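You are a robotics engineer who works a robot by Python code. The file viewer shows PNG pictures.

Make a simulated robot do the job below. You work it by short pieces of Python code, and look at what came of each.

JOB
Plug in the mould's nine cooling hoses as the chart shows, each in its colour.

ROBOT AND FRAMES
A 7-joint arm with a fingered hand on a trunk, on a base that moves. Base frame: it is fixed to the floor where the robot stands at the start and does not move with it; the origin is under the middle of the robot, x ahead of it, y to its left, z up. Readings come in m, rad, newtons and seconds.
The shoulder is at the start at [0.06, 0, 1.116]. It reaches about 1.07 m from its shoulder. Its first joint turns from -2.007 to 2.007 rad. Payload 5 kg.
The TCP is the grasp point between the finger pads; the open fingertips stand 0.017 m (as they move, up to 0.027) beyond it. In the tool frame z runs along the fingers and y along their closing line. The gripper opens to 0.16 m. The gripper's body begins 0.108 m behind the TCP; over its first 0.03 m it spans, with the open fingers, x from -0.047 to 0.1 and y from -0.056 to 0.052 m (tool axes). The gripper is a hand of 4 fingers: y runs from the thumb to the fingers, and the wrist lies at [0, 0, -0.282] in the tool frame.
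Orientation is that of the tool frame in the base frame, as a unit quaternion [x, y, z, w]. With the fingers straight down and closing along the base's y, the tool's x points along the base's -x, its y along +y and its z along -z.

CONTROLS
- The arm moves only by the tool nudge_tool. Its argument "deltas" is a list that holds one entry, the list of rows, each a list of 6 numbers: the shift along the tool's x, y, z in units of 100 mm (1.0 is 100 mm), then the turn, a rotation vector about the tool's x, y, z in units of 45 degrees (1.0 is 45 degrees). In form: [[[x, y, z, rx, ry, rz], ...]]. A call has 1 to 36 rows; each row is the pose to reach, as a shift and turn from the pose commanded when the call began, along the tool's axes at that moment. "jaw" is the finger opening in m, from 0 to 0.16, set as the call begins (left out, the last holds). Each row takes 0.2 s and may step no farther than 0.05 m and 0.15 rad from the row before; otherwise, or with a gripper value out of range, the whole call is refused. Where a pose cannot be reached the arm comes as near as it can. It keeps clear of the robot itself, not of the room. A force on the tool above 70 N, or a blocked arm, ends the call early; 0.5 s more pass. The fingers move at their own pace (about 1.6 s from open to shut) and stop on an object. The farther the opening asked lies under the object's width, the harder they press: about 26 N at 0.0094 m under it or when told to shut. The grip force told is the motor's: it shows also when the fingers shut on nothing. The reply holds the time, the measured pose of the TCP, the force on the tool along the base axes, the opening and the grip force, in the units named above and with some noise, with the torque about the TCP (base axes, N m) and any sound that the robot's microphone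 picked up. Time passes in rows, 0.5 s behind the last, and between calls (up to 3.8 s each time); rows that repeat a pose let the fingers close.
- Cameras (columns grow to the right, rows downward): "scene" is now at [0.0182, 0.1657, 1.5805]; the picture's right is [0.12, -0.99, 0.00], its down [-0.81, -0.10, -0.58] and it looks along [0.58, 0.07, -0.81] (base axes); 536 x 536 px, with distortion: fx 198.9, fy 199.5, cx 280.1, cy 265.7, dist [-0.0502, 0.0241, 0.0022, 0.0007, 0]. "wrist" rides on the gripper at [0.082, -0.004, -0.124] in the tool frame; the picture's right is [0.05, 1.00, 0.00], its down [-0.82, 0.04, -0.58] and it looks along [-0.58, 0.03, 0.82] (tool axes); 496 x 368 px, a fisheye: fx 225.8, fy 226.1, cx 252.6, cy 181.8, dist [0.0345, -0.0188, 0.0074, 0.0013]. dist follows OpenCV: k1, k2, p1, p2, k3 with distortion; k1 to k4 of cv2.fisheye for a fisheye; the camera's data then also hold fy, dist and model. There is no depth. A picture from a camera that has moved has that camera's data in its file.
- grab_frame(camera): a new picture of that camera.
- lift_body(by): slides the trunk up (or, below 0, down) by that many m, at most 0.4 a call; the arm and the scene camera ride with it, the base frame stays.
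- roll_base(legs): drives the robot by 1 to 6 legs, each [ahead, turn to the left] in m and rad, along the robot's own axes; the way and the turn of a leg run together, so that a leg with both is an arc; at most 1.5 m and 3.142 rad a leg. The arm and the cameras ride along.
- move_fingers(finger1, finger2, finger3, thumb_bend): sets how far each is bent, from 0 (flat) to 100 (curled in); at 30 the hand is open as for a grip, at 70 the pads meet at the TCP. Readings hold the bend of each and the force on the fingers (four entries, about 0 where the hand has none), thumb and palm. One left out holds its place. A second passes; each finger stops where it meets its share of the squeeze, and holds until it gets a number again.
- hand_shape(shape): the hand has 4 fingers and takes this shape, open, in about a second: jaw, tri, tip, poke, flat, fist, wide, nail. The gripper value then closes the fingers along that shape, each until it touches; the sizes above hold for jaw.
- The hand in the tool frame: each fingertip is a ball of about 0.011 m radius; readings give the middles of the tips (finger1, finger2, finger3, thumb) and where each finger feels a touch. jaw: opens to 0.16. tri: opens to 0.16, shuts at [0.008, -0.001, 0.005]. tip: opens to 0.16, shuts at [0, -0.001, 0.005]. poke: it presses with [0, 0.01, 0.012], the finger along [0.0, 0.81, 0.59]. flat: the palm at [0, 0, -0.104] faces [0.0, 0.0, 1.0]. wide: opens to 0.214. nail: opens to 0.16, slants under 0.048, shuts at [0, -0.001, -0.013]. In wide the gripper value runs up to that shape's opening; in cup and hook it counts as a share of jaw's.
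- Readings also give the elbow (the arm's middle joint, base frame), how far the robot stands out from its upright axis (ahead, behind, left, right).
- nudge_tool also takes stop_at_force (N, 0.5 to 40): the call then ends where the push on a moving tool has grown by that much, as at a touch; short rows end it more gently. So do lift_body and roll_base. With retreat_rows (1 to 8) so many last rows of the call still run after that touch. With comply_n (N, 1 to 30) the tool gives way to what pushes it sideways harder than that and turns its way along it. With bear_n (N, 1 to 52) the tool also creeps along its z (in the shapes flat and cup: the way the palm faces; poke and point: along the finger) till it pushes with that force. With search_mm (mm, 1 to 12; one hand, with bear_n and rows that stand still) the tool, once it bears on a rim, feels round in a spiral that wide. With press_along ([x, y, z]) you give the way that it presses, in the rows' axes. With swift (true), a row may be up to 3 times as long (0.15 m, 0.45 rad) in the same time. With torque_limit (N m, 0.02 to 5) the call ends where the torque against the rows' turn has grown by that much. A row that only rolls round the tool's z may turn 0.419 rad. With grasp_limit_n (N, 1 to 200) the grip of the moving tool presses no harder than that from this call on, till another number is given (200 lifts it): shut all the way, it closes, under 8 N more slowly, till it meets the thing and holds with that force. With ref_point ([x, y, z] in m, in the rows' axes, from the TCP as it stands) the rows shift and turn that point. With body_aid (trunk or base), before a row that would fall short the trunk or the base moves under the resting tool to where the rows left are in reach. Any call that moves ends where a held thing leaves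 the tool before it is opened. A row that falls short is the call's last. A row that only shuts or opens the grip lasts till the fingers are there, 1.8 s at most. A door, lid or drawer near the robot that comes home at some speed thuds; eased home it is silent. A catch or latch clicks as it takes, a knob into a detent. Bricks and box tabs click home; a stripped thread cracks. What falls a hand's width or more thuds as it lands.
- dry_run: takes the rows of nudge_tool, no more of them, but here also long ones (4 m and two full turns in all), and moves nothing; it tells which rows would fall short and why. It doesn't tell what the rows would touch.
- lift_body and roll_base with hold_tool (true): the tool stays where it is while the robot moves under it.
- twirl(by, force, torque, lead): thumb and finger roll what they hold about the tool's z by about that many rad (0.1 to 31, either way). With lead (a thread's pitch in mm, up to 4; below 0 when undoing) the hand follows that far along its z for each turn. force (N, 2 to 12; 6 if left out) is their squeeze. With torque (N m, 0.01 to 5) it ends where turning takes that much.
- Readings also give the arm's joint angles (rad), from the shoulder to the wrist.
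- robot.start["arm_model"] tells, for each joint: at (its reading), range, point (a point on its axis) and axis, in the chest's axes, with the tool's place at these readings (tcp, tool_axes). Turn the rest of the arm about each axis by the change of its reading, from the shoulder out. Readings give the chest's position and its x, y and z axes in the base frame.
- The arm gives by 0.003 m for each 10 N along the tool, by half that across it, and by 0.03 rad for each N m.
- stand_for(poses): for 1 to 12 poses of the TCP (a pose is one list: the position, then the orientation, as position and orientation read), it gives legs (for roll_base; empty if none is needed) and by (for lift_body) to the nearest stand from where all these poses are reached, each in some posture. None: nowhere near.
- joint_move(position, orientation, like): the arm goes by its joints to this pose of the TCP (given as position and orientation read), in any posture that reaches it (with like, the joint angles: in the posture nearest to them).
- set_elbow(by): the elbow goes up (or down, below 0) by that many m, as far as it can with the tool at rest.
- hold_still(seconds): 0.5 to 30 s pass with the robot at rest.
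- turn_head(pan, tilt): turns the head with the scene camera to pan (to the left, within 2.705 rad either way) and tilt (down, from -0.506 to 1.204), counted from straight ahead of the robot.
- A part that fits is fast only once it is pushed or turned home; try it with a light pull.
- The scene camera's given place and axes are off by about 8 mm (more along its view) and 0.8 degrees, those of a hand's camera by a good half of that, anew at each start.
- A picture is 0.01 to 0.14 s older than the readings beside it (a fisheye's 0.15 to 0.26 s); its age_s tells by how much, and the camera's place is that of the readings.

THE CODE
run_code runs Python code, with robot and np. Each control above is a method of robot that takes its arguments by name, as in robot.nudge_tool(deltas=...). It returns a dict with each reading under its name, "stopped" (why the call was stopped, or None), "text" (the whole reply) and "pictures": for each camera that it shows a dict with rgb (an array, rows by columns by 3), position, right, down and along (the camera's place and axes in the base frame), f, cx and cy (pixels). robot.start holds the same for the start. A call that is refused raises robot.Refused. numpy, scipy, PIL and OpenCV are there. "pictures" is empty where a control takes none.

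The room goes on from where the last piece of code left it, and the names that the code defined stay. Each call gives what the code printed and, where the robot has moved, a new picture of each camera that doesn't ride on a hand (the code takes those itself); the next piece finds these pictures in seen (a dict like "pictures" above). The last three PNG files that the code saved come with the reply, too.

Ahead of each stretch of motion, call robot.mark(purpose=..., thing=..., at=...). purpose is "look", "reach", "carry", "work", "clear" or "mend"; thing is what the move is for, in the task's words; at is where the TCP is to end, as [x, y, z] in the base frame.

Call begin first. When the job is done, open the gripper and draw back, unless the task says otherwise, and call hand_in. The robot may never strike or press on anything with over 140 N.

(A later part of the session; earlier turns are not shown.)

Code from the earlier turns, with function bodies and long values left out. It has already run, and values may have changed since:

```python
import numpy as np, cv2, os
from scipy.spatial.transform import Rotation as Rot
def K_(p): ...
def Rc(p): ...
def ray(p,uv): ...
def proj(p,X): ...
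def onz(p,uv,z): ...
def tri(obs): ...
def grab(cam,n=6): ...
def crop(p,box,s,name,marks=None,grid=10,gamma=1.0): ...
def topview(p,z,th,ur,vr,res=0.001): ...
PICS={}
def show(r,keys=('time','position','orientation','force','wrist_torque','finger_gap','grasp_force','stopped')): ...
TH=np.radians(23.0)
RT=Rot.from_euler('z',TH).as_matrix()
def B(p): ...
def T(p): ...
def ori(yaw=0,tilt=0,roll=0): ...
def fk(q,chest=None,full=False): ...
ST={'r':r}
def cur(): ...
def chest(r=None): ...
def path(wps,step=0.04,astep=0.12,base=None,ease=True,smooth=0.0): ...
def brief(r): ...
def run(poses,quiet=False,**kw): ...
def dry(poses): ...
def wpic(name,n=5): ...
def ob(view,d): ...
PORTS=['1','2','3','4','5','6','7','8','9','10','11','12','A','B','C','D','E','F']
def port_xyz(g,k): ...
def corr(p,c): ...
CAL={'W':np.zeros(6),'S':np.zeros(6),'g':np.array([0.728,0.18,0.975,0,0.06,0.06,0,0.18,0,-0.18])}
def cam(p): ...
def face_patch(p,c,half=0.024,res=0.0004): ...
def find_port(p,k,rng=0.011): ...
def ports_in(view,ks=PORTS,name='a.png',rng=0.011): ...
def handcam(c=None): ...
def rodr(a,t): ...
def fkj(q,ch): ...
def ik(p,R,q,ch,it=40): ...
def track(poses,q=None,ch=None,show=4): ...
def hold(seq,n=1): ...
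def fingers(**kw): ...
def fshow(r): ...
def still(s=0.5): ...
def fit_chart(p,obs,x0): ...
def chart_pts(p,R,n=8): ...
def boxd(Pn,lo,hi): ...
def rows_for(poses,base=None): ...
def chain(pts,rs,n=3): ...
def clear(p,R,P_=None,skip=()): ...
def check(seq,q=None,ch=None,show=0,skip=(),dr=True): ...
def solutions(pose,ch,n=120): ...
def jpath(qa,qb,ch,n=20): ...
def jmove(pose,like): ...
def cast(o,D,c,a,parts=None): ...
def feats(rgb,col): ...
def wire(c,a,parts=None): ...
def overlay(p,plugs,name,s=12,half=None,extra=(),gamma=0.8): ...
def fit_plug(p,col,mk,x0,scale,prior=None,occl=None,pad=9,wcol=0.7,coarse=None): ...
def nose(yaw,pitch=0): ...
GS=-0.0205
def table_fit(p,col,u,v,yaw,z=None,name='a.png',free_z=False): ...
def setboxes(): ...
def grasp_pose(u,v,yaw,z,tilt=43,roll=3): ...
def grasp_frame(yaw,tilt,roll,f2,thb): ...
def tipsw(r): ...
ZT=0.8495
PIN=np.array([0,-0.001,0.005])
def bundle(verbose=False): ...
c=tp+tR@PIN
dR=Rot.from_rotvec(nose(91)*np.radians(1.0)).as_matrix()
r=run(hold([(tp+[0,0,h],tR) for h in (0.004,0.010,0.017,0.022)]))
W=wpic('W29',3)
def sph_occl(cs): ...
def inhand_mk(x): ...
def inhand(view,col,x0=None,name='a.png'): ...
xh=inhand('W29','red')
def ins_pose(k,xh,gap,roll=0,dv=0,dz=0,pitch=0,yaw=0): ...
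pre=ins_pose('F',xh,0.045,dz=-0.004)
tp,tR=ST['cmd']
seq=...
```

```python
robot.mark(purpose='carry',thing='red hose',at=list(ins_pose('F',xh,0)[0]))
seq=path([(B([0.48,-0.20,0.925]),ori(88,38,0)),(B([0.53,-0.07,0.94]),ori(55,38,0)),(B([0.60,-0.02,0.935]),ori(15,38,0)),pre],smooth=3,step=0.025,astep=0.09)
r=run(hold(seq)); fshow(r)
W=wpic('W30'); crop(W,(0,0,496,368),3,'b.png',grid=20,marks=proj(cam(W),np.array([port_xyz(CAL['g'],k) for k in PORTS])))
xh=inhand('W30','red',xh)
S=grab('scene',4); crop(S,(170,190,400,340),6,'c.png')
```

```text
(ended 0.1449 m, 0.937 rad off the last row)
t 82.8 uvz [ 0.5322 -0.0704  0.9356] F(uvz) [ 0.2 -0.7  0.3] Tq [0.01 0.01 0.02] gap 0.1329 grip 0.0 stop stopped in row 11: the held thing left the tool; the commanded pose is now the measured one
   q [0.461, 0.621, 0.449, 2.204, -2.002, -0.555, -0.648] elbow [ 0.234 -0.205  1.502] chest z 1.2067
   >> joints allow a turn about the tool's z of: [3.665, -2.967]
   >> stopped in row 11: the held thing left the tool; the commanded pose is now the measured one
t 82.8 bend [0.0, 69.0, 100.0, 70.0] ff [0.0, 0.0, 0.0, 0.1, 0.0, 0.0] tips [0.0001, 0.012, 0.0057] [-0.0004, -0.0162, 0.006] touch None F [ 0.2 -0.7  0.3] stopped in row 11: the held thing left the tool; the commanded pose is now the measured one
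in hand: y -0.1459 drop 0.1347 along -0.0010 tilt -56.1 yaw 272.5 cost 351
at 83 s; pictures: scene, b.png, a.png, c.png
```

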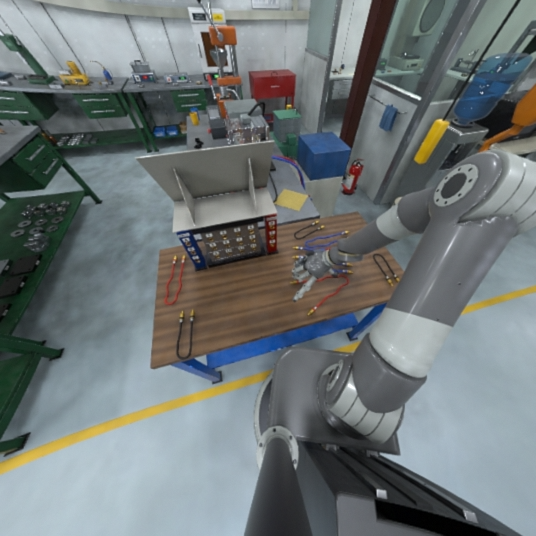

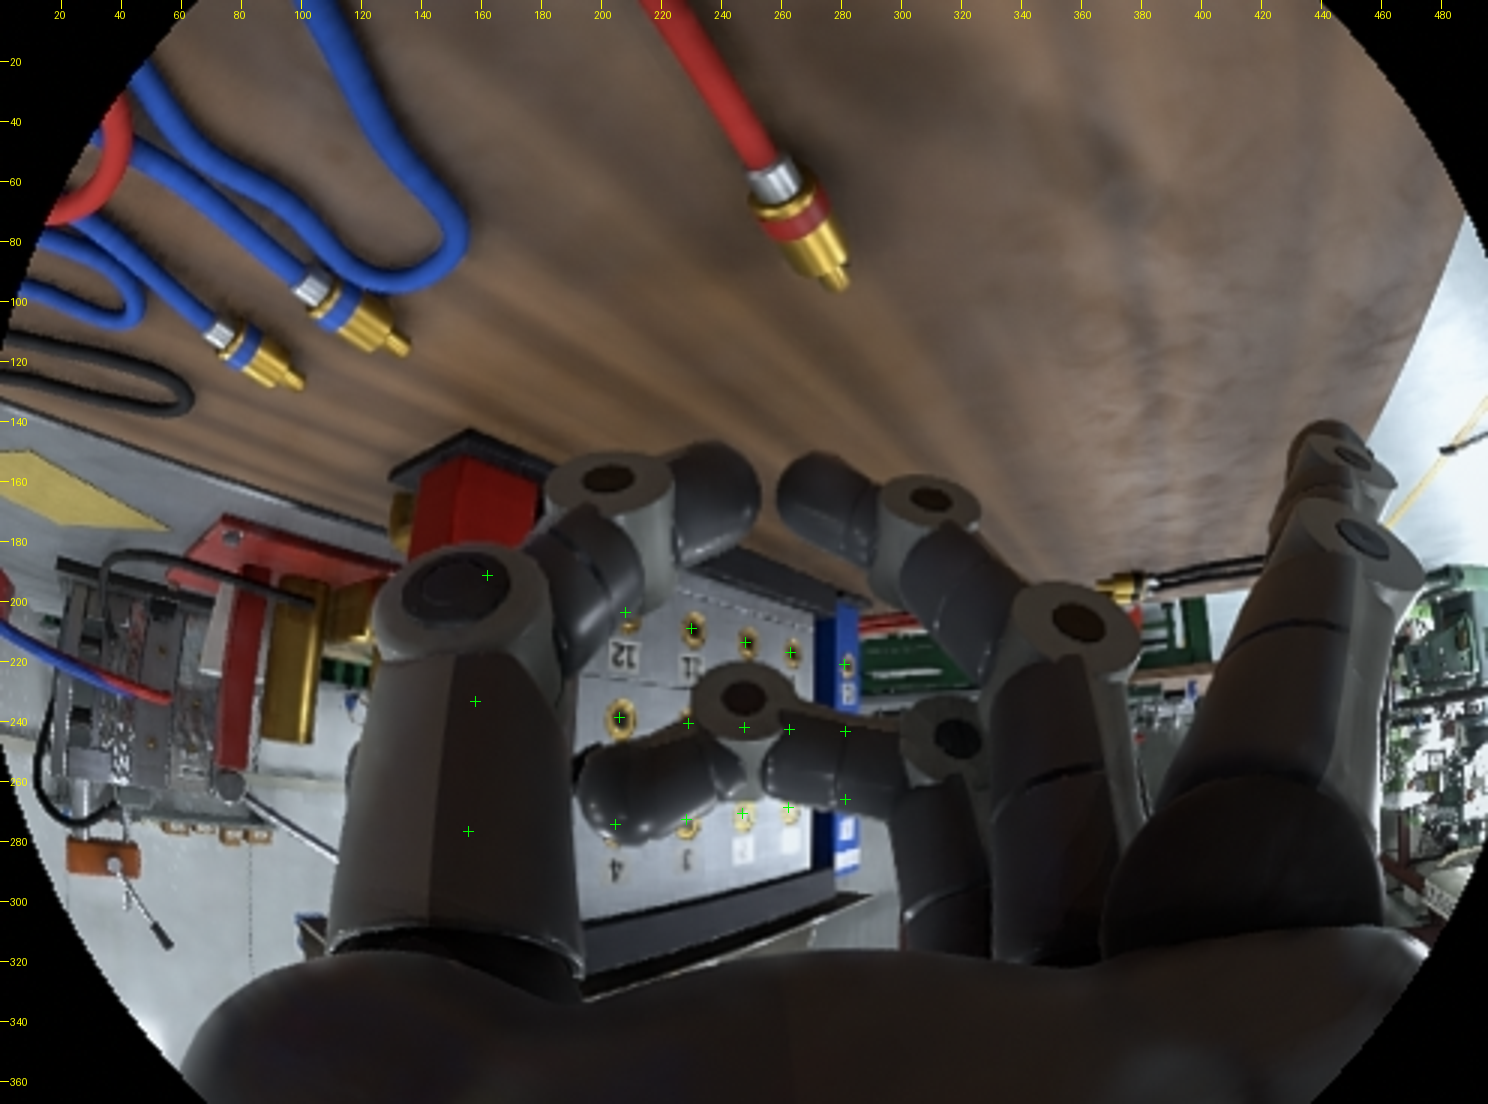

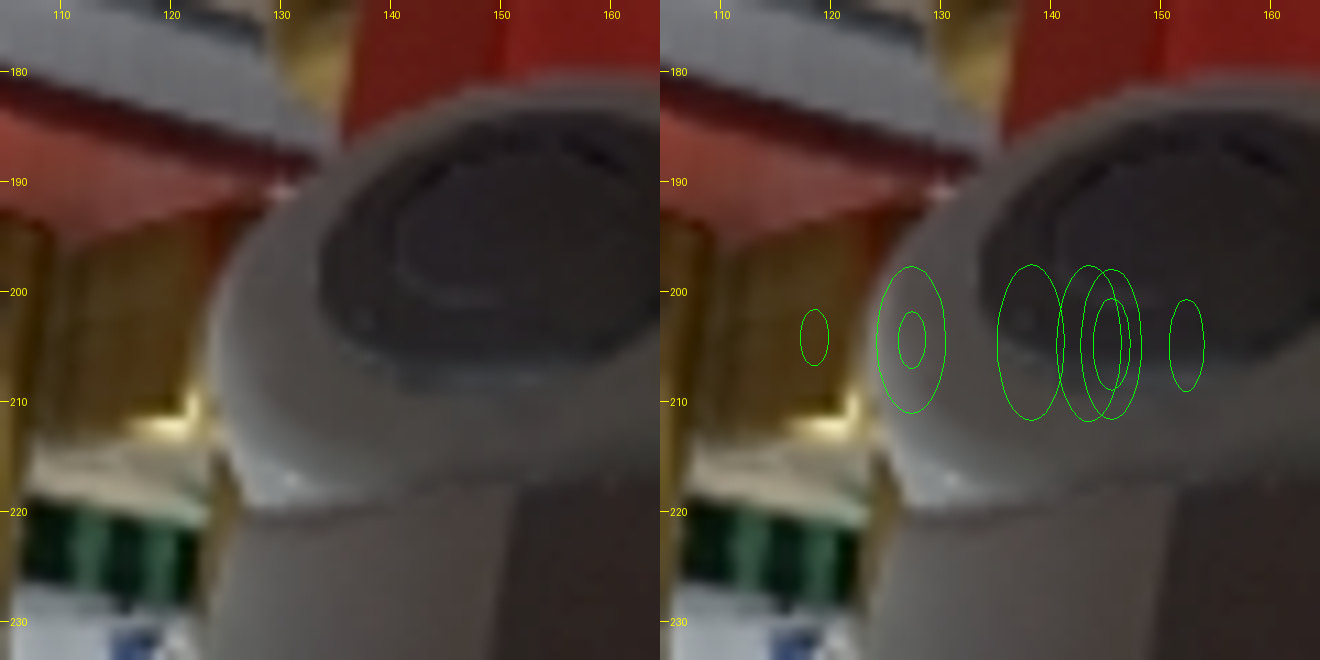

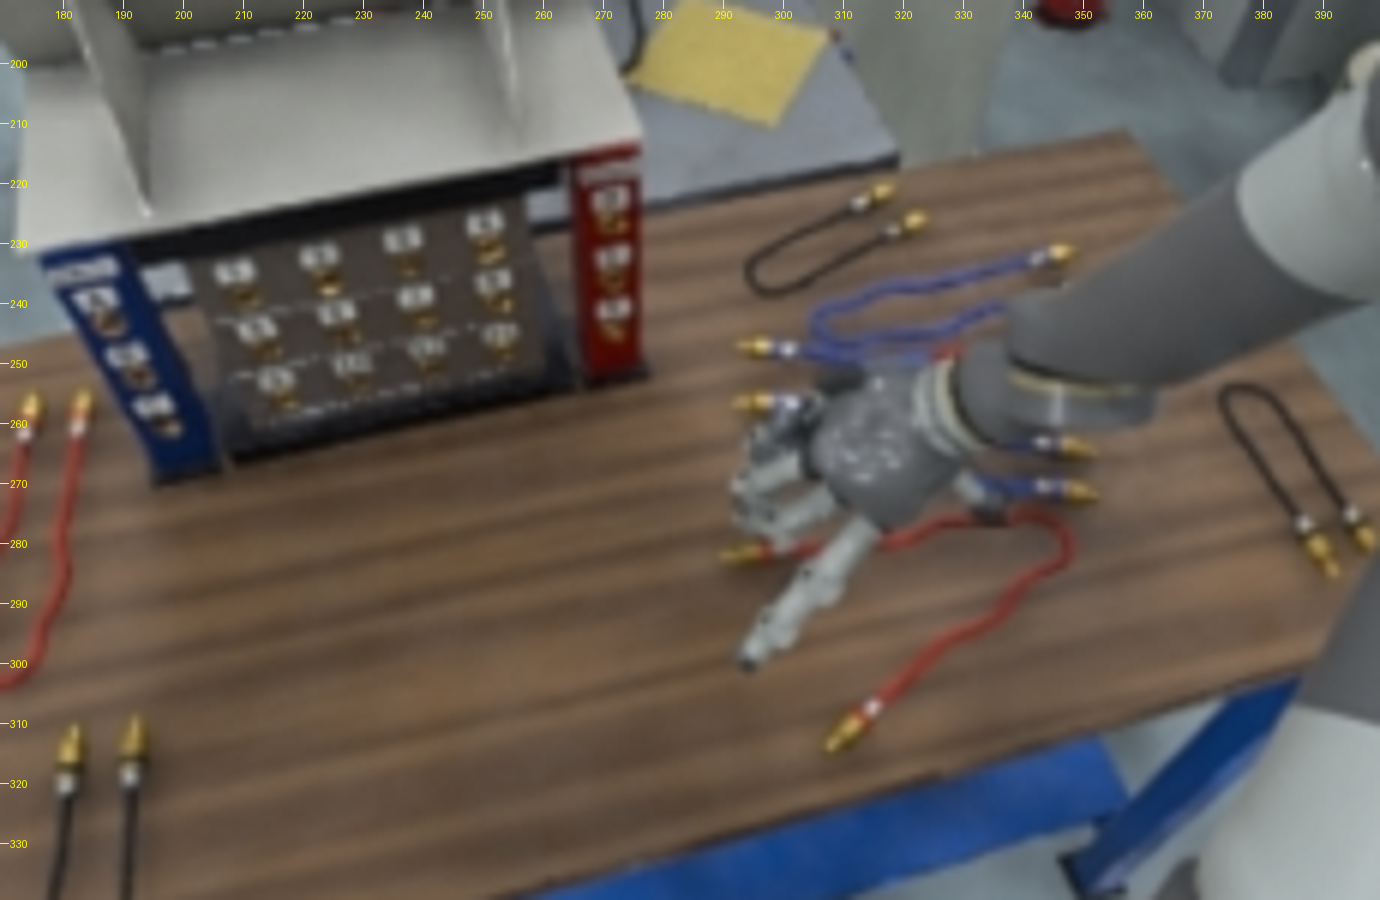

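```python
x=table_fit(cam(PICS['W30']),'red',0.53,-0.06,80,z=0.8587,name='b.png')
ZP=0.8587
robot.mark(purpose='mend',thing='red hose',at=list(B([x[0],x[1]-0.025,0.865])))
r=robot.hand_shape(shape='nail'); ST['r']=r; ST['cmd']=cur(); fshow(r); print(r['fingertips'])
hp=B([x[0],x[1],0.93])-nose(x[2])*0.026
seq=path([(hp,ori(x[2],0,0))]); ok=check(seq,show=2)
```

```text
plug [ 0.5272 -0.0537 64.5709] cost 626.7
t 83.7 bend [0.0, 31.0, 10.0, 32.0] ff [0.0, 0.0, 0.1, 0.1, 0.1, 0.1] tips [0.0005, 0.0891, 0.0073] [-0.0001, -0.0871, 0.0073] touch None F [0.  0.  0.1] None
[[0.0302, 0.125, -0.0153], [0.0005, 0.0891, 0.0073], [-0.0301, 0.115, -0.0065], [-0.0001, -0.0871, 0.0073]]
0 [ 0.53 -0.07  0.94] [ 0.4   0.59  0.41  2.2  -2.06 -0.55 -0.58] elb [ 0.24 -0.19  1.51] err 0.000 0.00
2 [ 0.53 -0.07  0.93] [ 0.1   0.51  0.2   2.17 -2.34 -0.53 -0.25] elb [ 0.25 -0.12  1.53] err 0.000 0.00
4 [ 0.52 -0.08  0.93] [-0.24  0.49 -0.05  2.12 -2.63 -0.58  0.12] elb [ 0.27 -0.06  1.53] err 0.000 0.00
6 [ 0.52 -0.08  0.93] [-0.47  0.52 -0.22  2.08 -2.77 -0.65  0.32] elb [ 0.28 -0.01  1.52] err 0.000 0.00
rows 7 ik err 0.000 limit margin 0.10 max dq 0.19 min clear (0.0645, 'table', 'f2') row 6 end (0.0645, 'table', 'f2') q [-0.47  0.52 -0.22  2.08 -2.77 -0.65  0.32] elbow [ 0.28 -0.01  1.52]
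  dry: every row is in reach
at 84 s; pictures: scene, b.png
```

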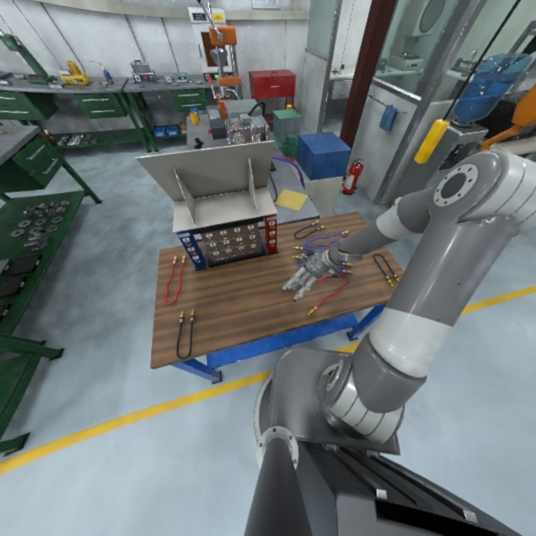

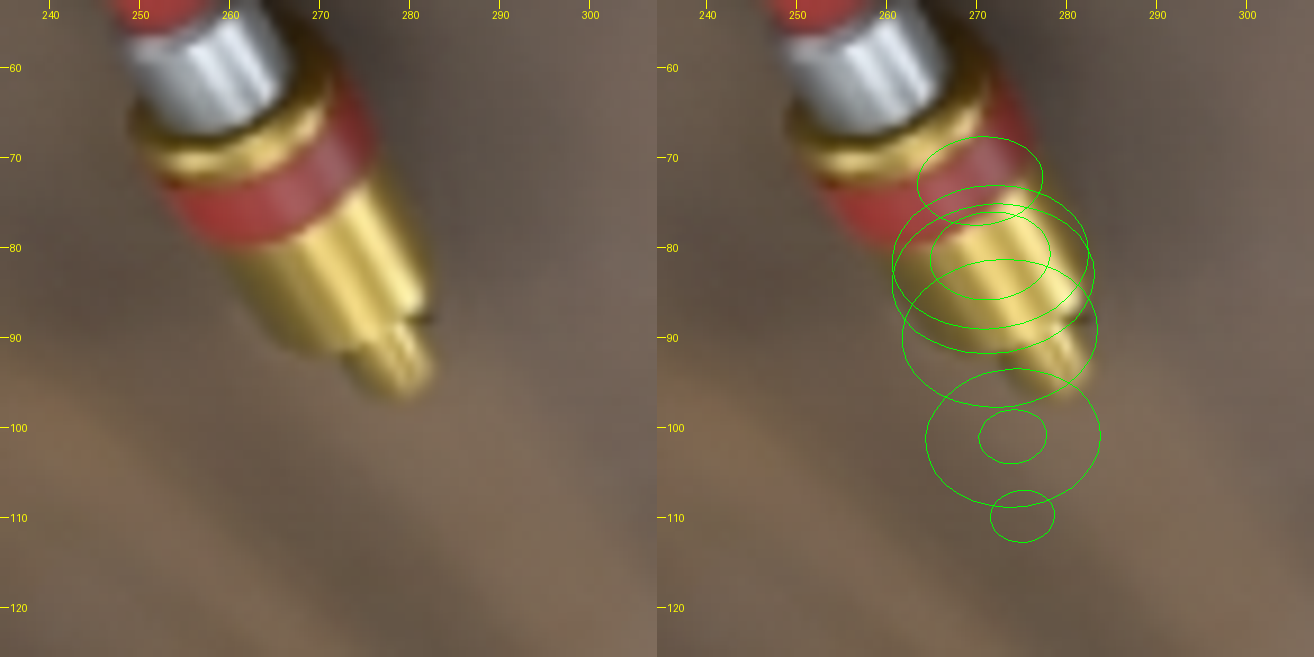

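```python
def pick_init(p,band,tip,z=None):
    a=T(onz(p,band,z or ZP)); b=T(onz(p,tip,z or ZP)); return a[0],a[1],np.degrees(np.arctan2(b[1]-a[1],b[0]-a[0]))
W=cam(PICS['W30']); x=table_fit(W,'red',*pick_init(W,(262,67),(279,94)),name='b.png')
hp=(B([x[0],x[1],0.93])-nose(x[2])*0.026,ori(x[2],0,0))
q=np.array(ST['r']['joint angles']); ch=chest()
sol=[s_ for s_ in solutions(hp,ch,200) if s_[5]>0]; sol.sort(key=lambda x:np.linalg.norm(x-q))
for s_ in sol[:40:4]: print(s_.round(2),np.linalg.norm(s_-q).round(2),T(fkj(s_,ch)[3][3]).round(2),jpath(q,s_,ch))
```

```text
plug [ 0.5217 -0.0765 81.0137] cost 44.0
[ 0.56  0.78  0.96  2.06 -1.18  0.95 -2.66] 2.71 [ 0.25 -0.24  1.47] ((0.0233, 'table', 'f1'), np.float64(0.21541525215762444))
[ 0.52  0.75  0.91  2.06 -1.11  0.91 -2.68] 2.71 [ 0.25 -0.23  1.47] ((0.0253, 'table', 'f1'), np.float64(0.21866129885482632))
[ 0.38  0.65  0.73  2.06 -0.9   0.8  -2.79] 2.79 [ 0.26 -0.19  1.5 ] ((0.0294, 'table', 'f1'), np.float64(0.22978323872038153))
[ 0.76  1.13  1.31  2.06 -1.66  1.36 -2.59] 2.94 [ 0.23 -0.33  1.36] ((-0.0027, 'table', 'f1'), np.float64(0.1978679149140998))
[ 0.15  0.56  0.44  2.06 -0.6   0.7  -2.99] 3.03 [ 0.27 -0.13  1.51] ((0.0293, 'table', 'f1'), np.float64(0.2449703251537923))
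[ 0.13  0.56  0.42  2.06 -0.57  0.7  -3.  ] 3.05 [ 0.27 -0.13  1.52] ((0.0291, 'table', 'f1'), np.float64(0.24617205167144435))
[ 0.79  1.29  1.42  2.06 -1.85  1.56 -2.62] 3.15 [ 0.23 -0.36  1.31] ((-0.0156, 'table', 'f1'), np.float64(0.200561720612224))
[ 0.81  1.43  1.5   2.06 -2.01  1.74 -2.68] 3.36 [ 0.23 -0.37  1.26] ((-0.0262, 'table', 'f1'), np.float64(0.20881755472949431))
[ 0.81  1.53  1.56  2.06 -2.14  1.88 -2.74] 3.54 [ 0.23 -0.37  1.22] ((-0.0337, 'table', 'f1'), np.float64(0.2192463438337778))
[ 0.81  1.63  1.62  2.06 -2.27  2.02 -2.81] 3.73 [ 0.23 -0.37  1.18] ((-0.0344, 'table', 'f1'), np.float64(0.233501998781439))
at 84 s; pictures: b.png
```

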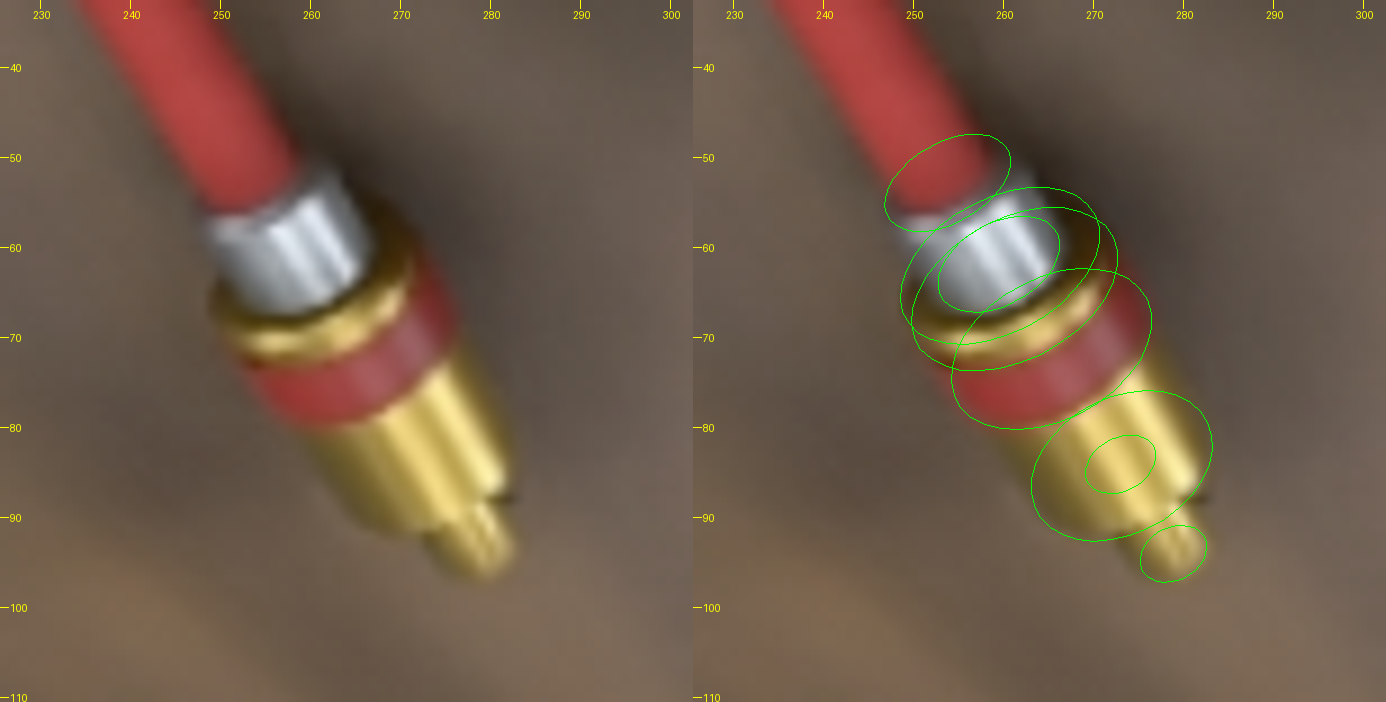

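```python
tp,tR=ST['cmd']
r=run(path([(tp+[0,0,0.03],tR)],step=0.012),jaw=0.02); fshow(r)
hp=(B([x[0],x[1],0.925])-nose(x[2])*0.026,ori(x[2],0,0))
r=jmove(hp,[0.5,0.74,0.88,2.06,-1.08,0.9,-2.7]); fshow(r); print(r['fingertips'])
W=wpic('W31'); crop(W,(0,0,496,368),3,'a.png',grid=20,marks=proj(handcam(),np.array(r['fingertips'])))
```

```text
t 85.0 uvz [ 0.5332 -0.0693  0.966 ] F(uvz) [0.4 0.3 0. ] Tq [ 0.01 -0.02 -0.02] gap 0.0879 grip 0.0 stop None
   q [0.447, 0.538, 0.435, 2.21, -2.023, -0.625, -0.546] elbow [ 0.22  -0.182  1.52 ] chest z 1.2067
   >> joints allow a turn about the tool's z of: [3.665, -2.967]
t 85.0 bend [1.0, 52.0, 2.0, 43.0] ff [0.1, 0.0, 0.0, 0.0, 0.0, 0.1] tips [0.0002, 0.047, 0.0057] [0.0008, -0.0634, 0.0044] touch None F [0.4 0.3 0. ] None
t 89.5 uvz [ 0.5172 -0.1018  0.9243] F(uvz) [-0.3 -0.2  0.2] Tq [-0.    0.02  0.  ] gap 0.0198 grip 0.0 stop None
   q [0.494, 0.74, 0.874, 2.061, -1.084, 0.874, -2.686] elbow [ 0.253 -0.22   1.474] chest z 1.2068
t 89.5 bend [1.0, 71.0, 1.0, 55.0] ff [0.0, 0.1, 0.1, 0.0, 0.0, 0.0] tips [0.0, 0.0206, -0.0118] [-0.0002, -0.0234, -0.014] touch None F [-0.3 -0.2  0.2] None
[[0.0302, 0.125, -0.0153], [0.0, 0.0206, -0.0118], [-0.0302, 0.1246, -0.0146], [-0.0002, -0.0234, -0.014]]
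at 89 s; pictures: scene, a.png
```

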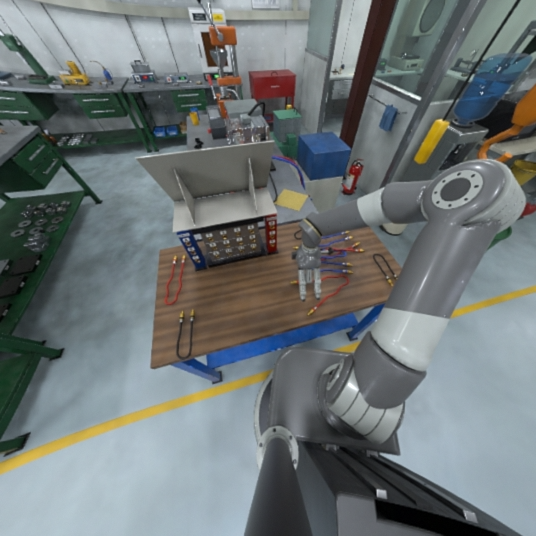

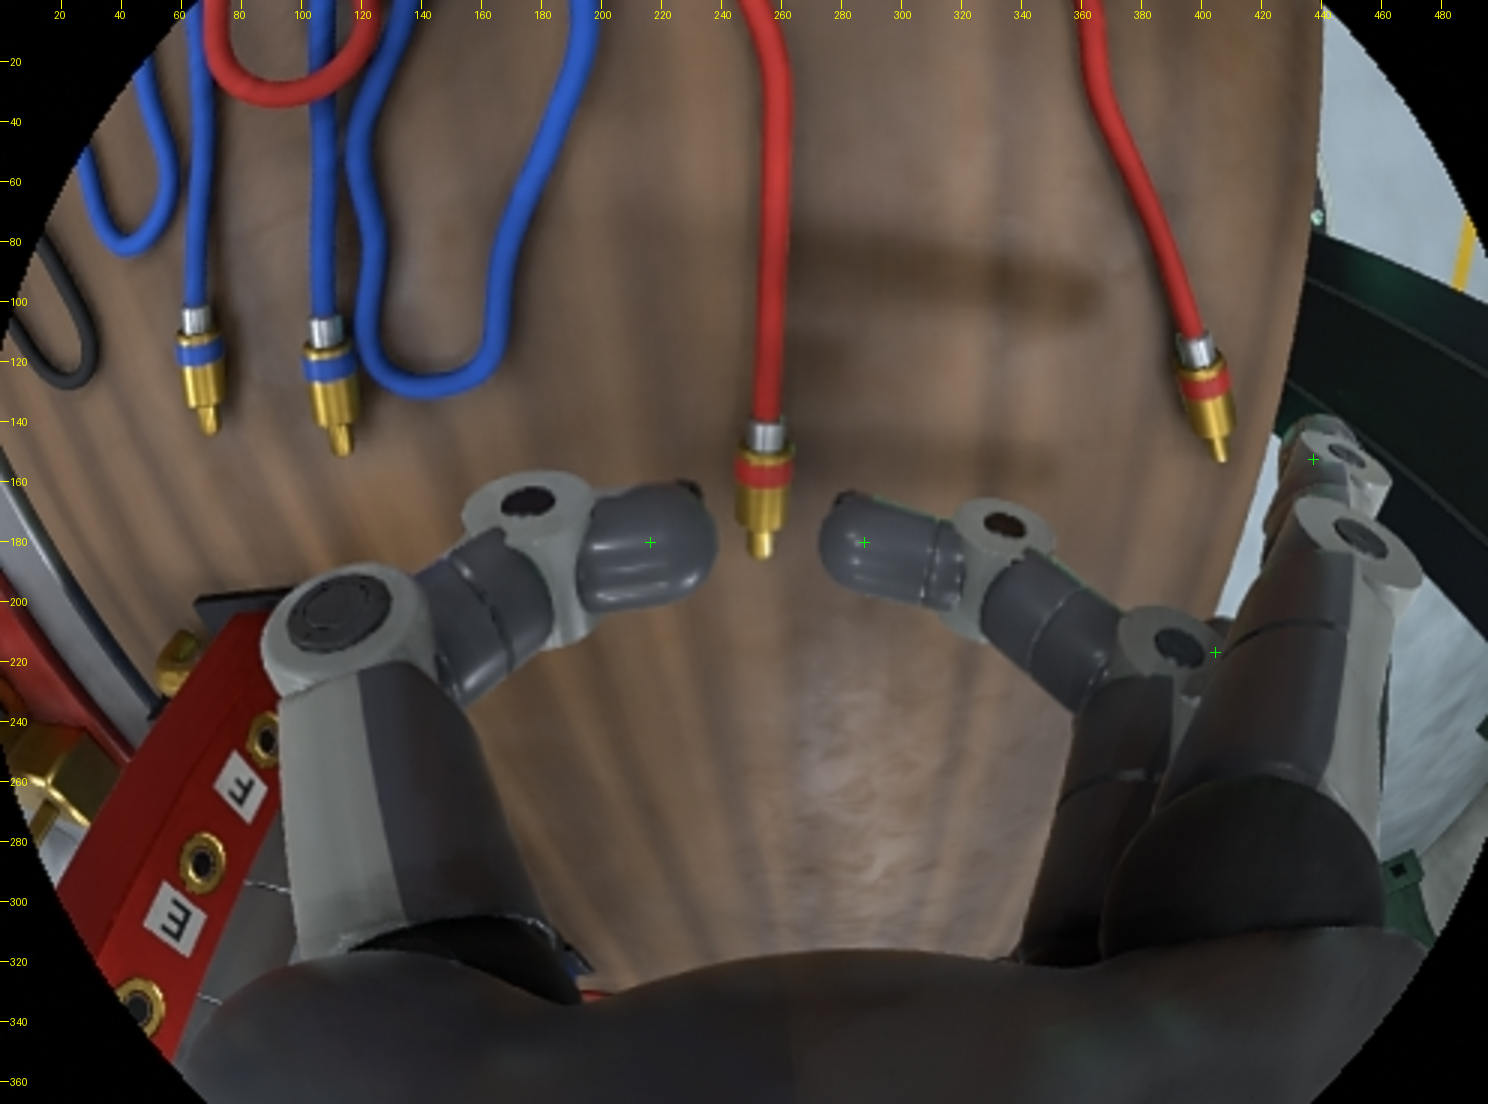

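```python
W=cam(PICS['W31']); x=table_fit(W,'red',*pick_init(W,(253.5,155),(253,184)),name='b.png'); x2=table_fit(W,'red',*pick_init(W,(400,127),(406,152)),name=None)
NP=np.array([0,-0.0014,-0.013])
def nail_pose(x,s,h,tilt=0,roll=0):
    R=ori(x[2],tilt,roll); return B([x[0],x[1],ZT+h])+nose(x[2])*(s-GS)-R@NP,R
pg,Rg=nail_pose(x,-0.047,0.0125); print([T(pg+Rg@np.array(t)) for t in ST['r']['fingertips']])
topview(W,0.855,TH,(0.32,0.72),(-0.35,0.05),res=0.0004).save('a.png')
D=ports_in('W31',['E'],name='c.png'); print(D,proj(W,port_xyz(CAL['g'],'E')))
```

```text
plug [ 0.5202 -0.0758 80.8366] cost 19.9
plug [  0.3669  -0.0968 116.137 ] cost 18.4
[array([ 0.3863, -0.1117,  0.8643]), array([ 0.4942, -0.0985,  0.8608]), array([ 0.3964, -0.0521,  0.8636]), array([ 0.5377, -0.1053,  0.863 ])]
{'E': (array([ 67.2867, 287.181 ], dtype=float32), np.float32(0.72501343))} [ 66.3366 285.8904]
at 89 s; pictures: b.png, a.png, c.png
```

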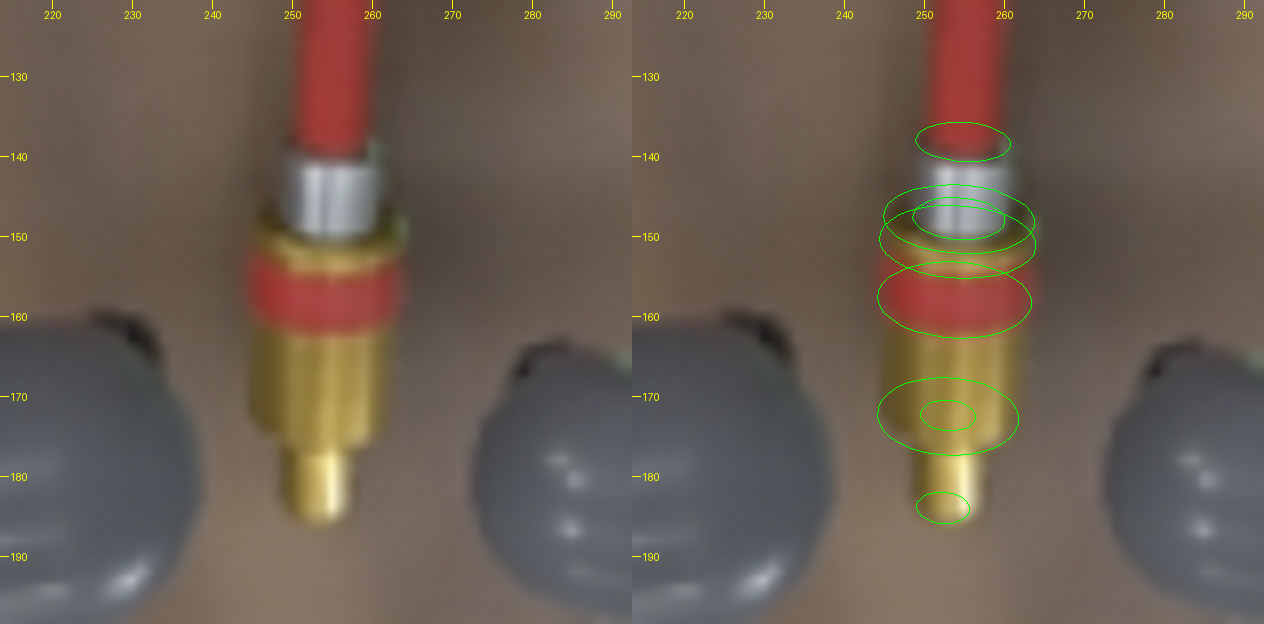

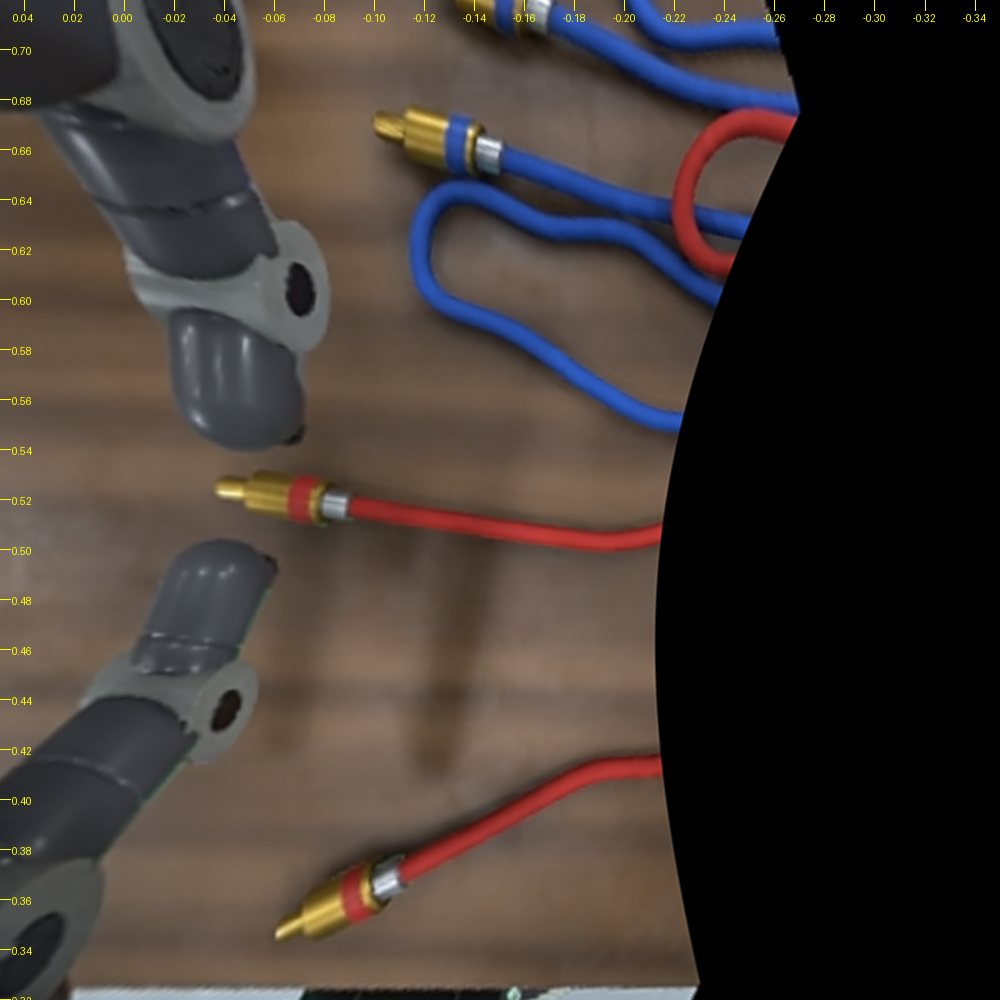

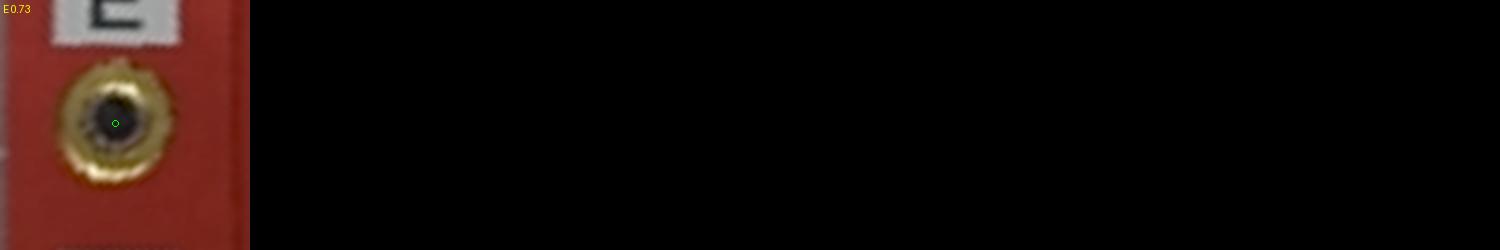

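```python
pg,Rg=nail_pose(x,-0.047,0.0125,roll=2)
r=run(path([(pg+[0,0,0.005],Rg)],step=0.025),quiet=True)
r=run(path([(pg+[0,0,-0.004],Rg)],step=0.003,ease=False),stop_at_force=3); fshow(r); tipsw(r)
r=run(hold([ST['cmd']],2),jaw=0.0,bear_n=3,grasp_limit_n=10); fshow(r); tipsw(r)
W=wpic('W32',3); crop(W,(150,90,370,270),6,'a.png',gamma=0.8,marks=proj(handcam(),np.array(r['fingertips'])))
```

```text
(ended 0.0039 m, 0.007 rad off the last row)
t 92.0 uvz [ 0.5143 -0.1022  0.8489] F(uvz) [ 0.4 -1.1  1.4] Tq [-0.    0.12  0.02] gap 0.0198 grip 0.0 stop stopped in row 4: the force on the tool changed by as much as was asked; the commanded pose now lies on the row's line, as far along as the tool got
   q [0.382, 0.887, 0.735, 2.016, -1.178, 0.803, -2.587] elbow [ 0.301 -0.232  1.427] chest z 1.2068
   >> touch: [[0.0313, 0.1307, -0.0068], -, -, -]
   >> joints allow a turn about the tool's z of: [6.283, -0.349]
   >> stopped in row 4: the force on the tool changed by as much as was asked; the commanded pose now lies on the row's line, as far along as the tool got
t 92.0 bend [3.0, 71.0, 1.0, 55.0] ff [1.2, 0.1, 0.0, 0.0, 0.1, 0.0] tips [0.0, 0.0206, -0.0118] [-0.0002, -0.0234, -0.014] touch [[0.0313, 0.1307, -0.0068], None, None, None] F [ 0.4 -1.1  1.4] stopped in row 4: the force on the tool changed by as much as was asked; the commanded pose now lies on the row's line, as far along as the tool got
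tips [array([ 0.3895, -0.112 ,  0.868 ]), array([ 0.4944, -0.099 ,  0.8615]), array([ 0.3966, -0.0528,  0.8684]), array([ 0.538 , -0.1057,  0.8619])] touch [array([ 0.3807, -0.1126,  0.8611]), None, None, None]
   (ended 0.0027 m, 0.017 rad off the last row)
t 94.5 uvz [ 0.5122 -0.1013  0.8504] F(uvz) [-2.4  0.2  4.8] Tq [0.13 0.55 0.01] gap 0.0007 grip 9.9 stop None
   q [0.384, 0.888, 0.74, 2.009, -1.168, 0.822, -2.606] elbow [ 0.302 -0.226  1.429] chest z 1.2068
   >> touch: [[0.0308, 0.1085, 0.0076], -, [-0.0306, 0.1074, 0.0069], -]
   >> joints allow a turn about the tool's z of: [6.283, -0.349]
t 94.5 bend [14.0, 74.0, 15.0, 60.0] ff [2.6, 0.1, 3.1, 0.0, 0.2, 0.0] tips [0.0004, 0.0103, -0.0115] [0.0, -0.0154, -0.0143] touch [[0.0308, 0.1085, 0.0076], None, [-0.0306, 0.1074, 0.0069], None] F [-2.4  0.2  4.8] None
tips [array([ 0.4002, -0.1141,  0.8592]), array([ 0.5027, -0.1001,  0.8625]), array([ 0.4105, -0.054 ,  0.8583]), array([ 0.5282, -0.1039,  0.8638])] touch [array([ 0.4   , -0.1143,  0.8491]), None, array([ 0.4109, -0.0539,  0.8496]), None]
at 94 s; pictures: scene, a.png
```

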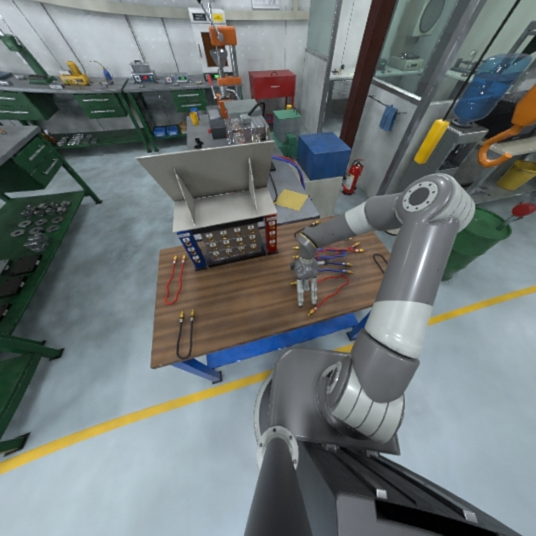

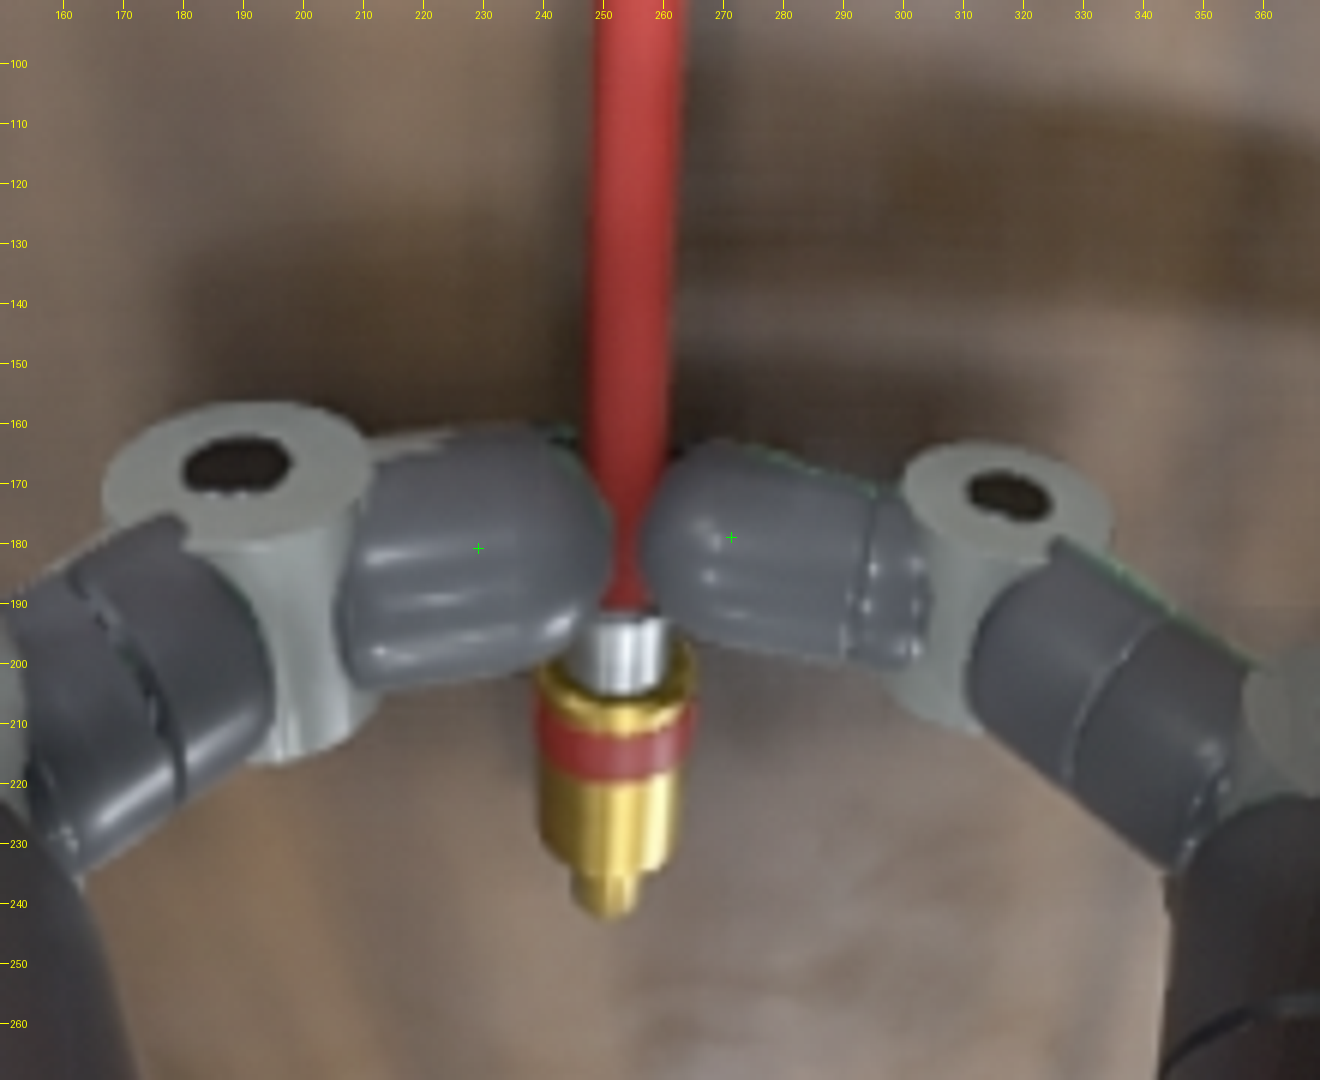

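```python
tp,tR=cur(); ST['cmd']=(tp,tR)
def npose(u,v,yaw,h,roll):
    R=ori(yaw,0,roll); return B([u,v,ZT+h])-R@NP,R
seq=path([npose(0.516,-0.10,80,0.018,6),npose(0.535,-0.05,58,0.018,6),npose(0.585,-0.025,18,0.018,6)],step=0.025,astep=0.12,smooth=3)
if check(seq):
    r=run(hold(seq)); fshow(r); print(r['fingertips'])
    W=wpic('W33',3); crop(W,(0,0,496,368),3,'a.png',grid=20)
    S=grab('scene',4); crop(S,(170,190,400,340),6,'c.png')
```

```text
rows 12 ik err 0.000 limit margin 0.37 max dq 0.12 min clear (-0.0152, 'table', 'th') row 0 end (-0.0134, 'table', 'th') q [ 0.16  0.92  0.66  1.81 -0.89  0.81 -1.64] elbow [ 0.34 -0.18  1.41]
  dry: every row is in reach
t 97.6 uvz [ 0.586  -0.0225  0.8549] F(uvz) [ 0.3 -0.8 -0.5] Tq [0.01 0.02 0.03] gap 0.0012 grip 4.8 stop None
   q [0.154, 0.909, 0.646, 1.831, -0.89, 0.761, -1.614] elbow [ 0.342 -0.178  1.419] chest z 1.2068
   >> touch: [-, [-0.0069, 0.0057, -0.0077], -, -]
   >> joints allow a turn about the tool's z of: [6.283, -1.571]
t 97.6 bend [12.0, 74.0, 13.0, 60.0] ff [0.0, 0.6, 0.0, 0.0, 0.0, 0.1] tips [-0.0005, 0.0108, -0.0109] [-0.0001, -0.0165, -0.0134] touch [None, [-0.0069, 0.0057, -0.0077], None, None] F [ 0.3 -0.8 -0.5] None
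[[0.0303, 0.1106, -0.0043], [-0.0005, 0.0108, -0.0109], [-0.0305, 0.1096, -0.0029], [-0.0001, -0.0165, -0.0134]]
at 98 s; pictures: scene, a.png, c.png
```

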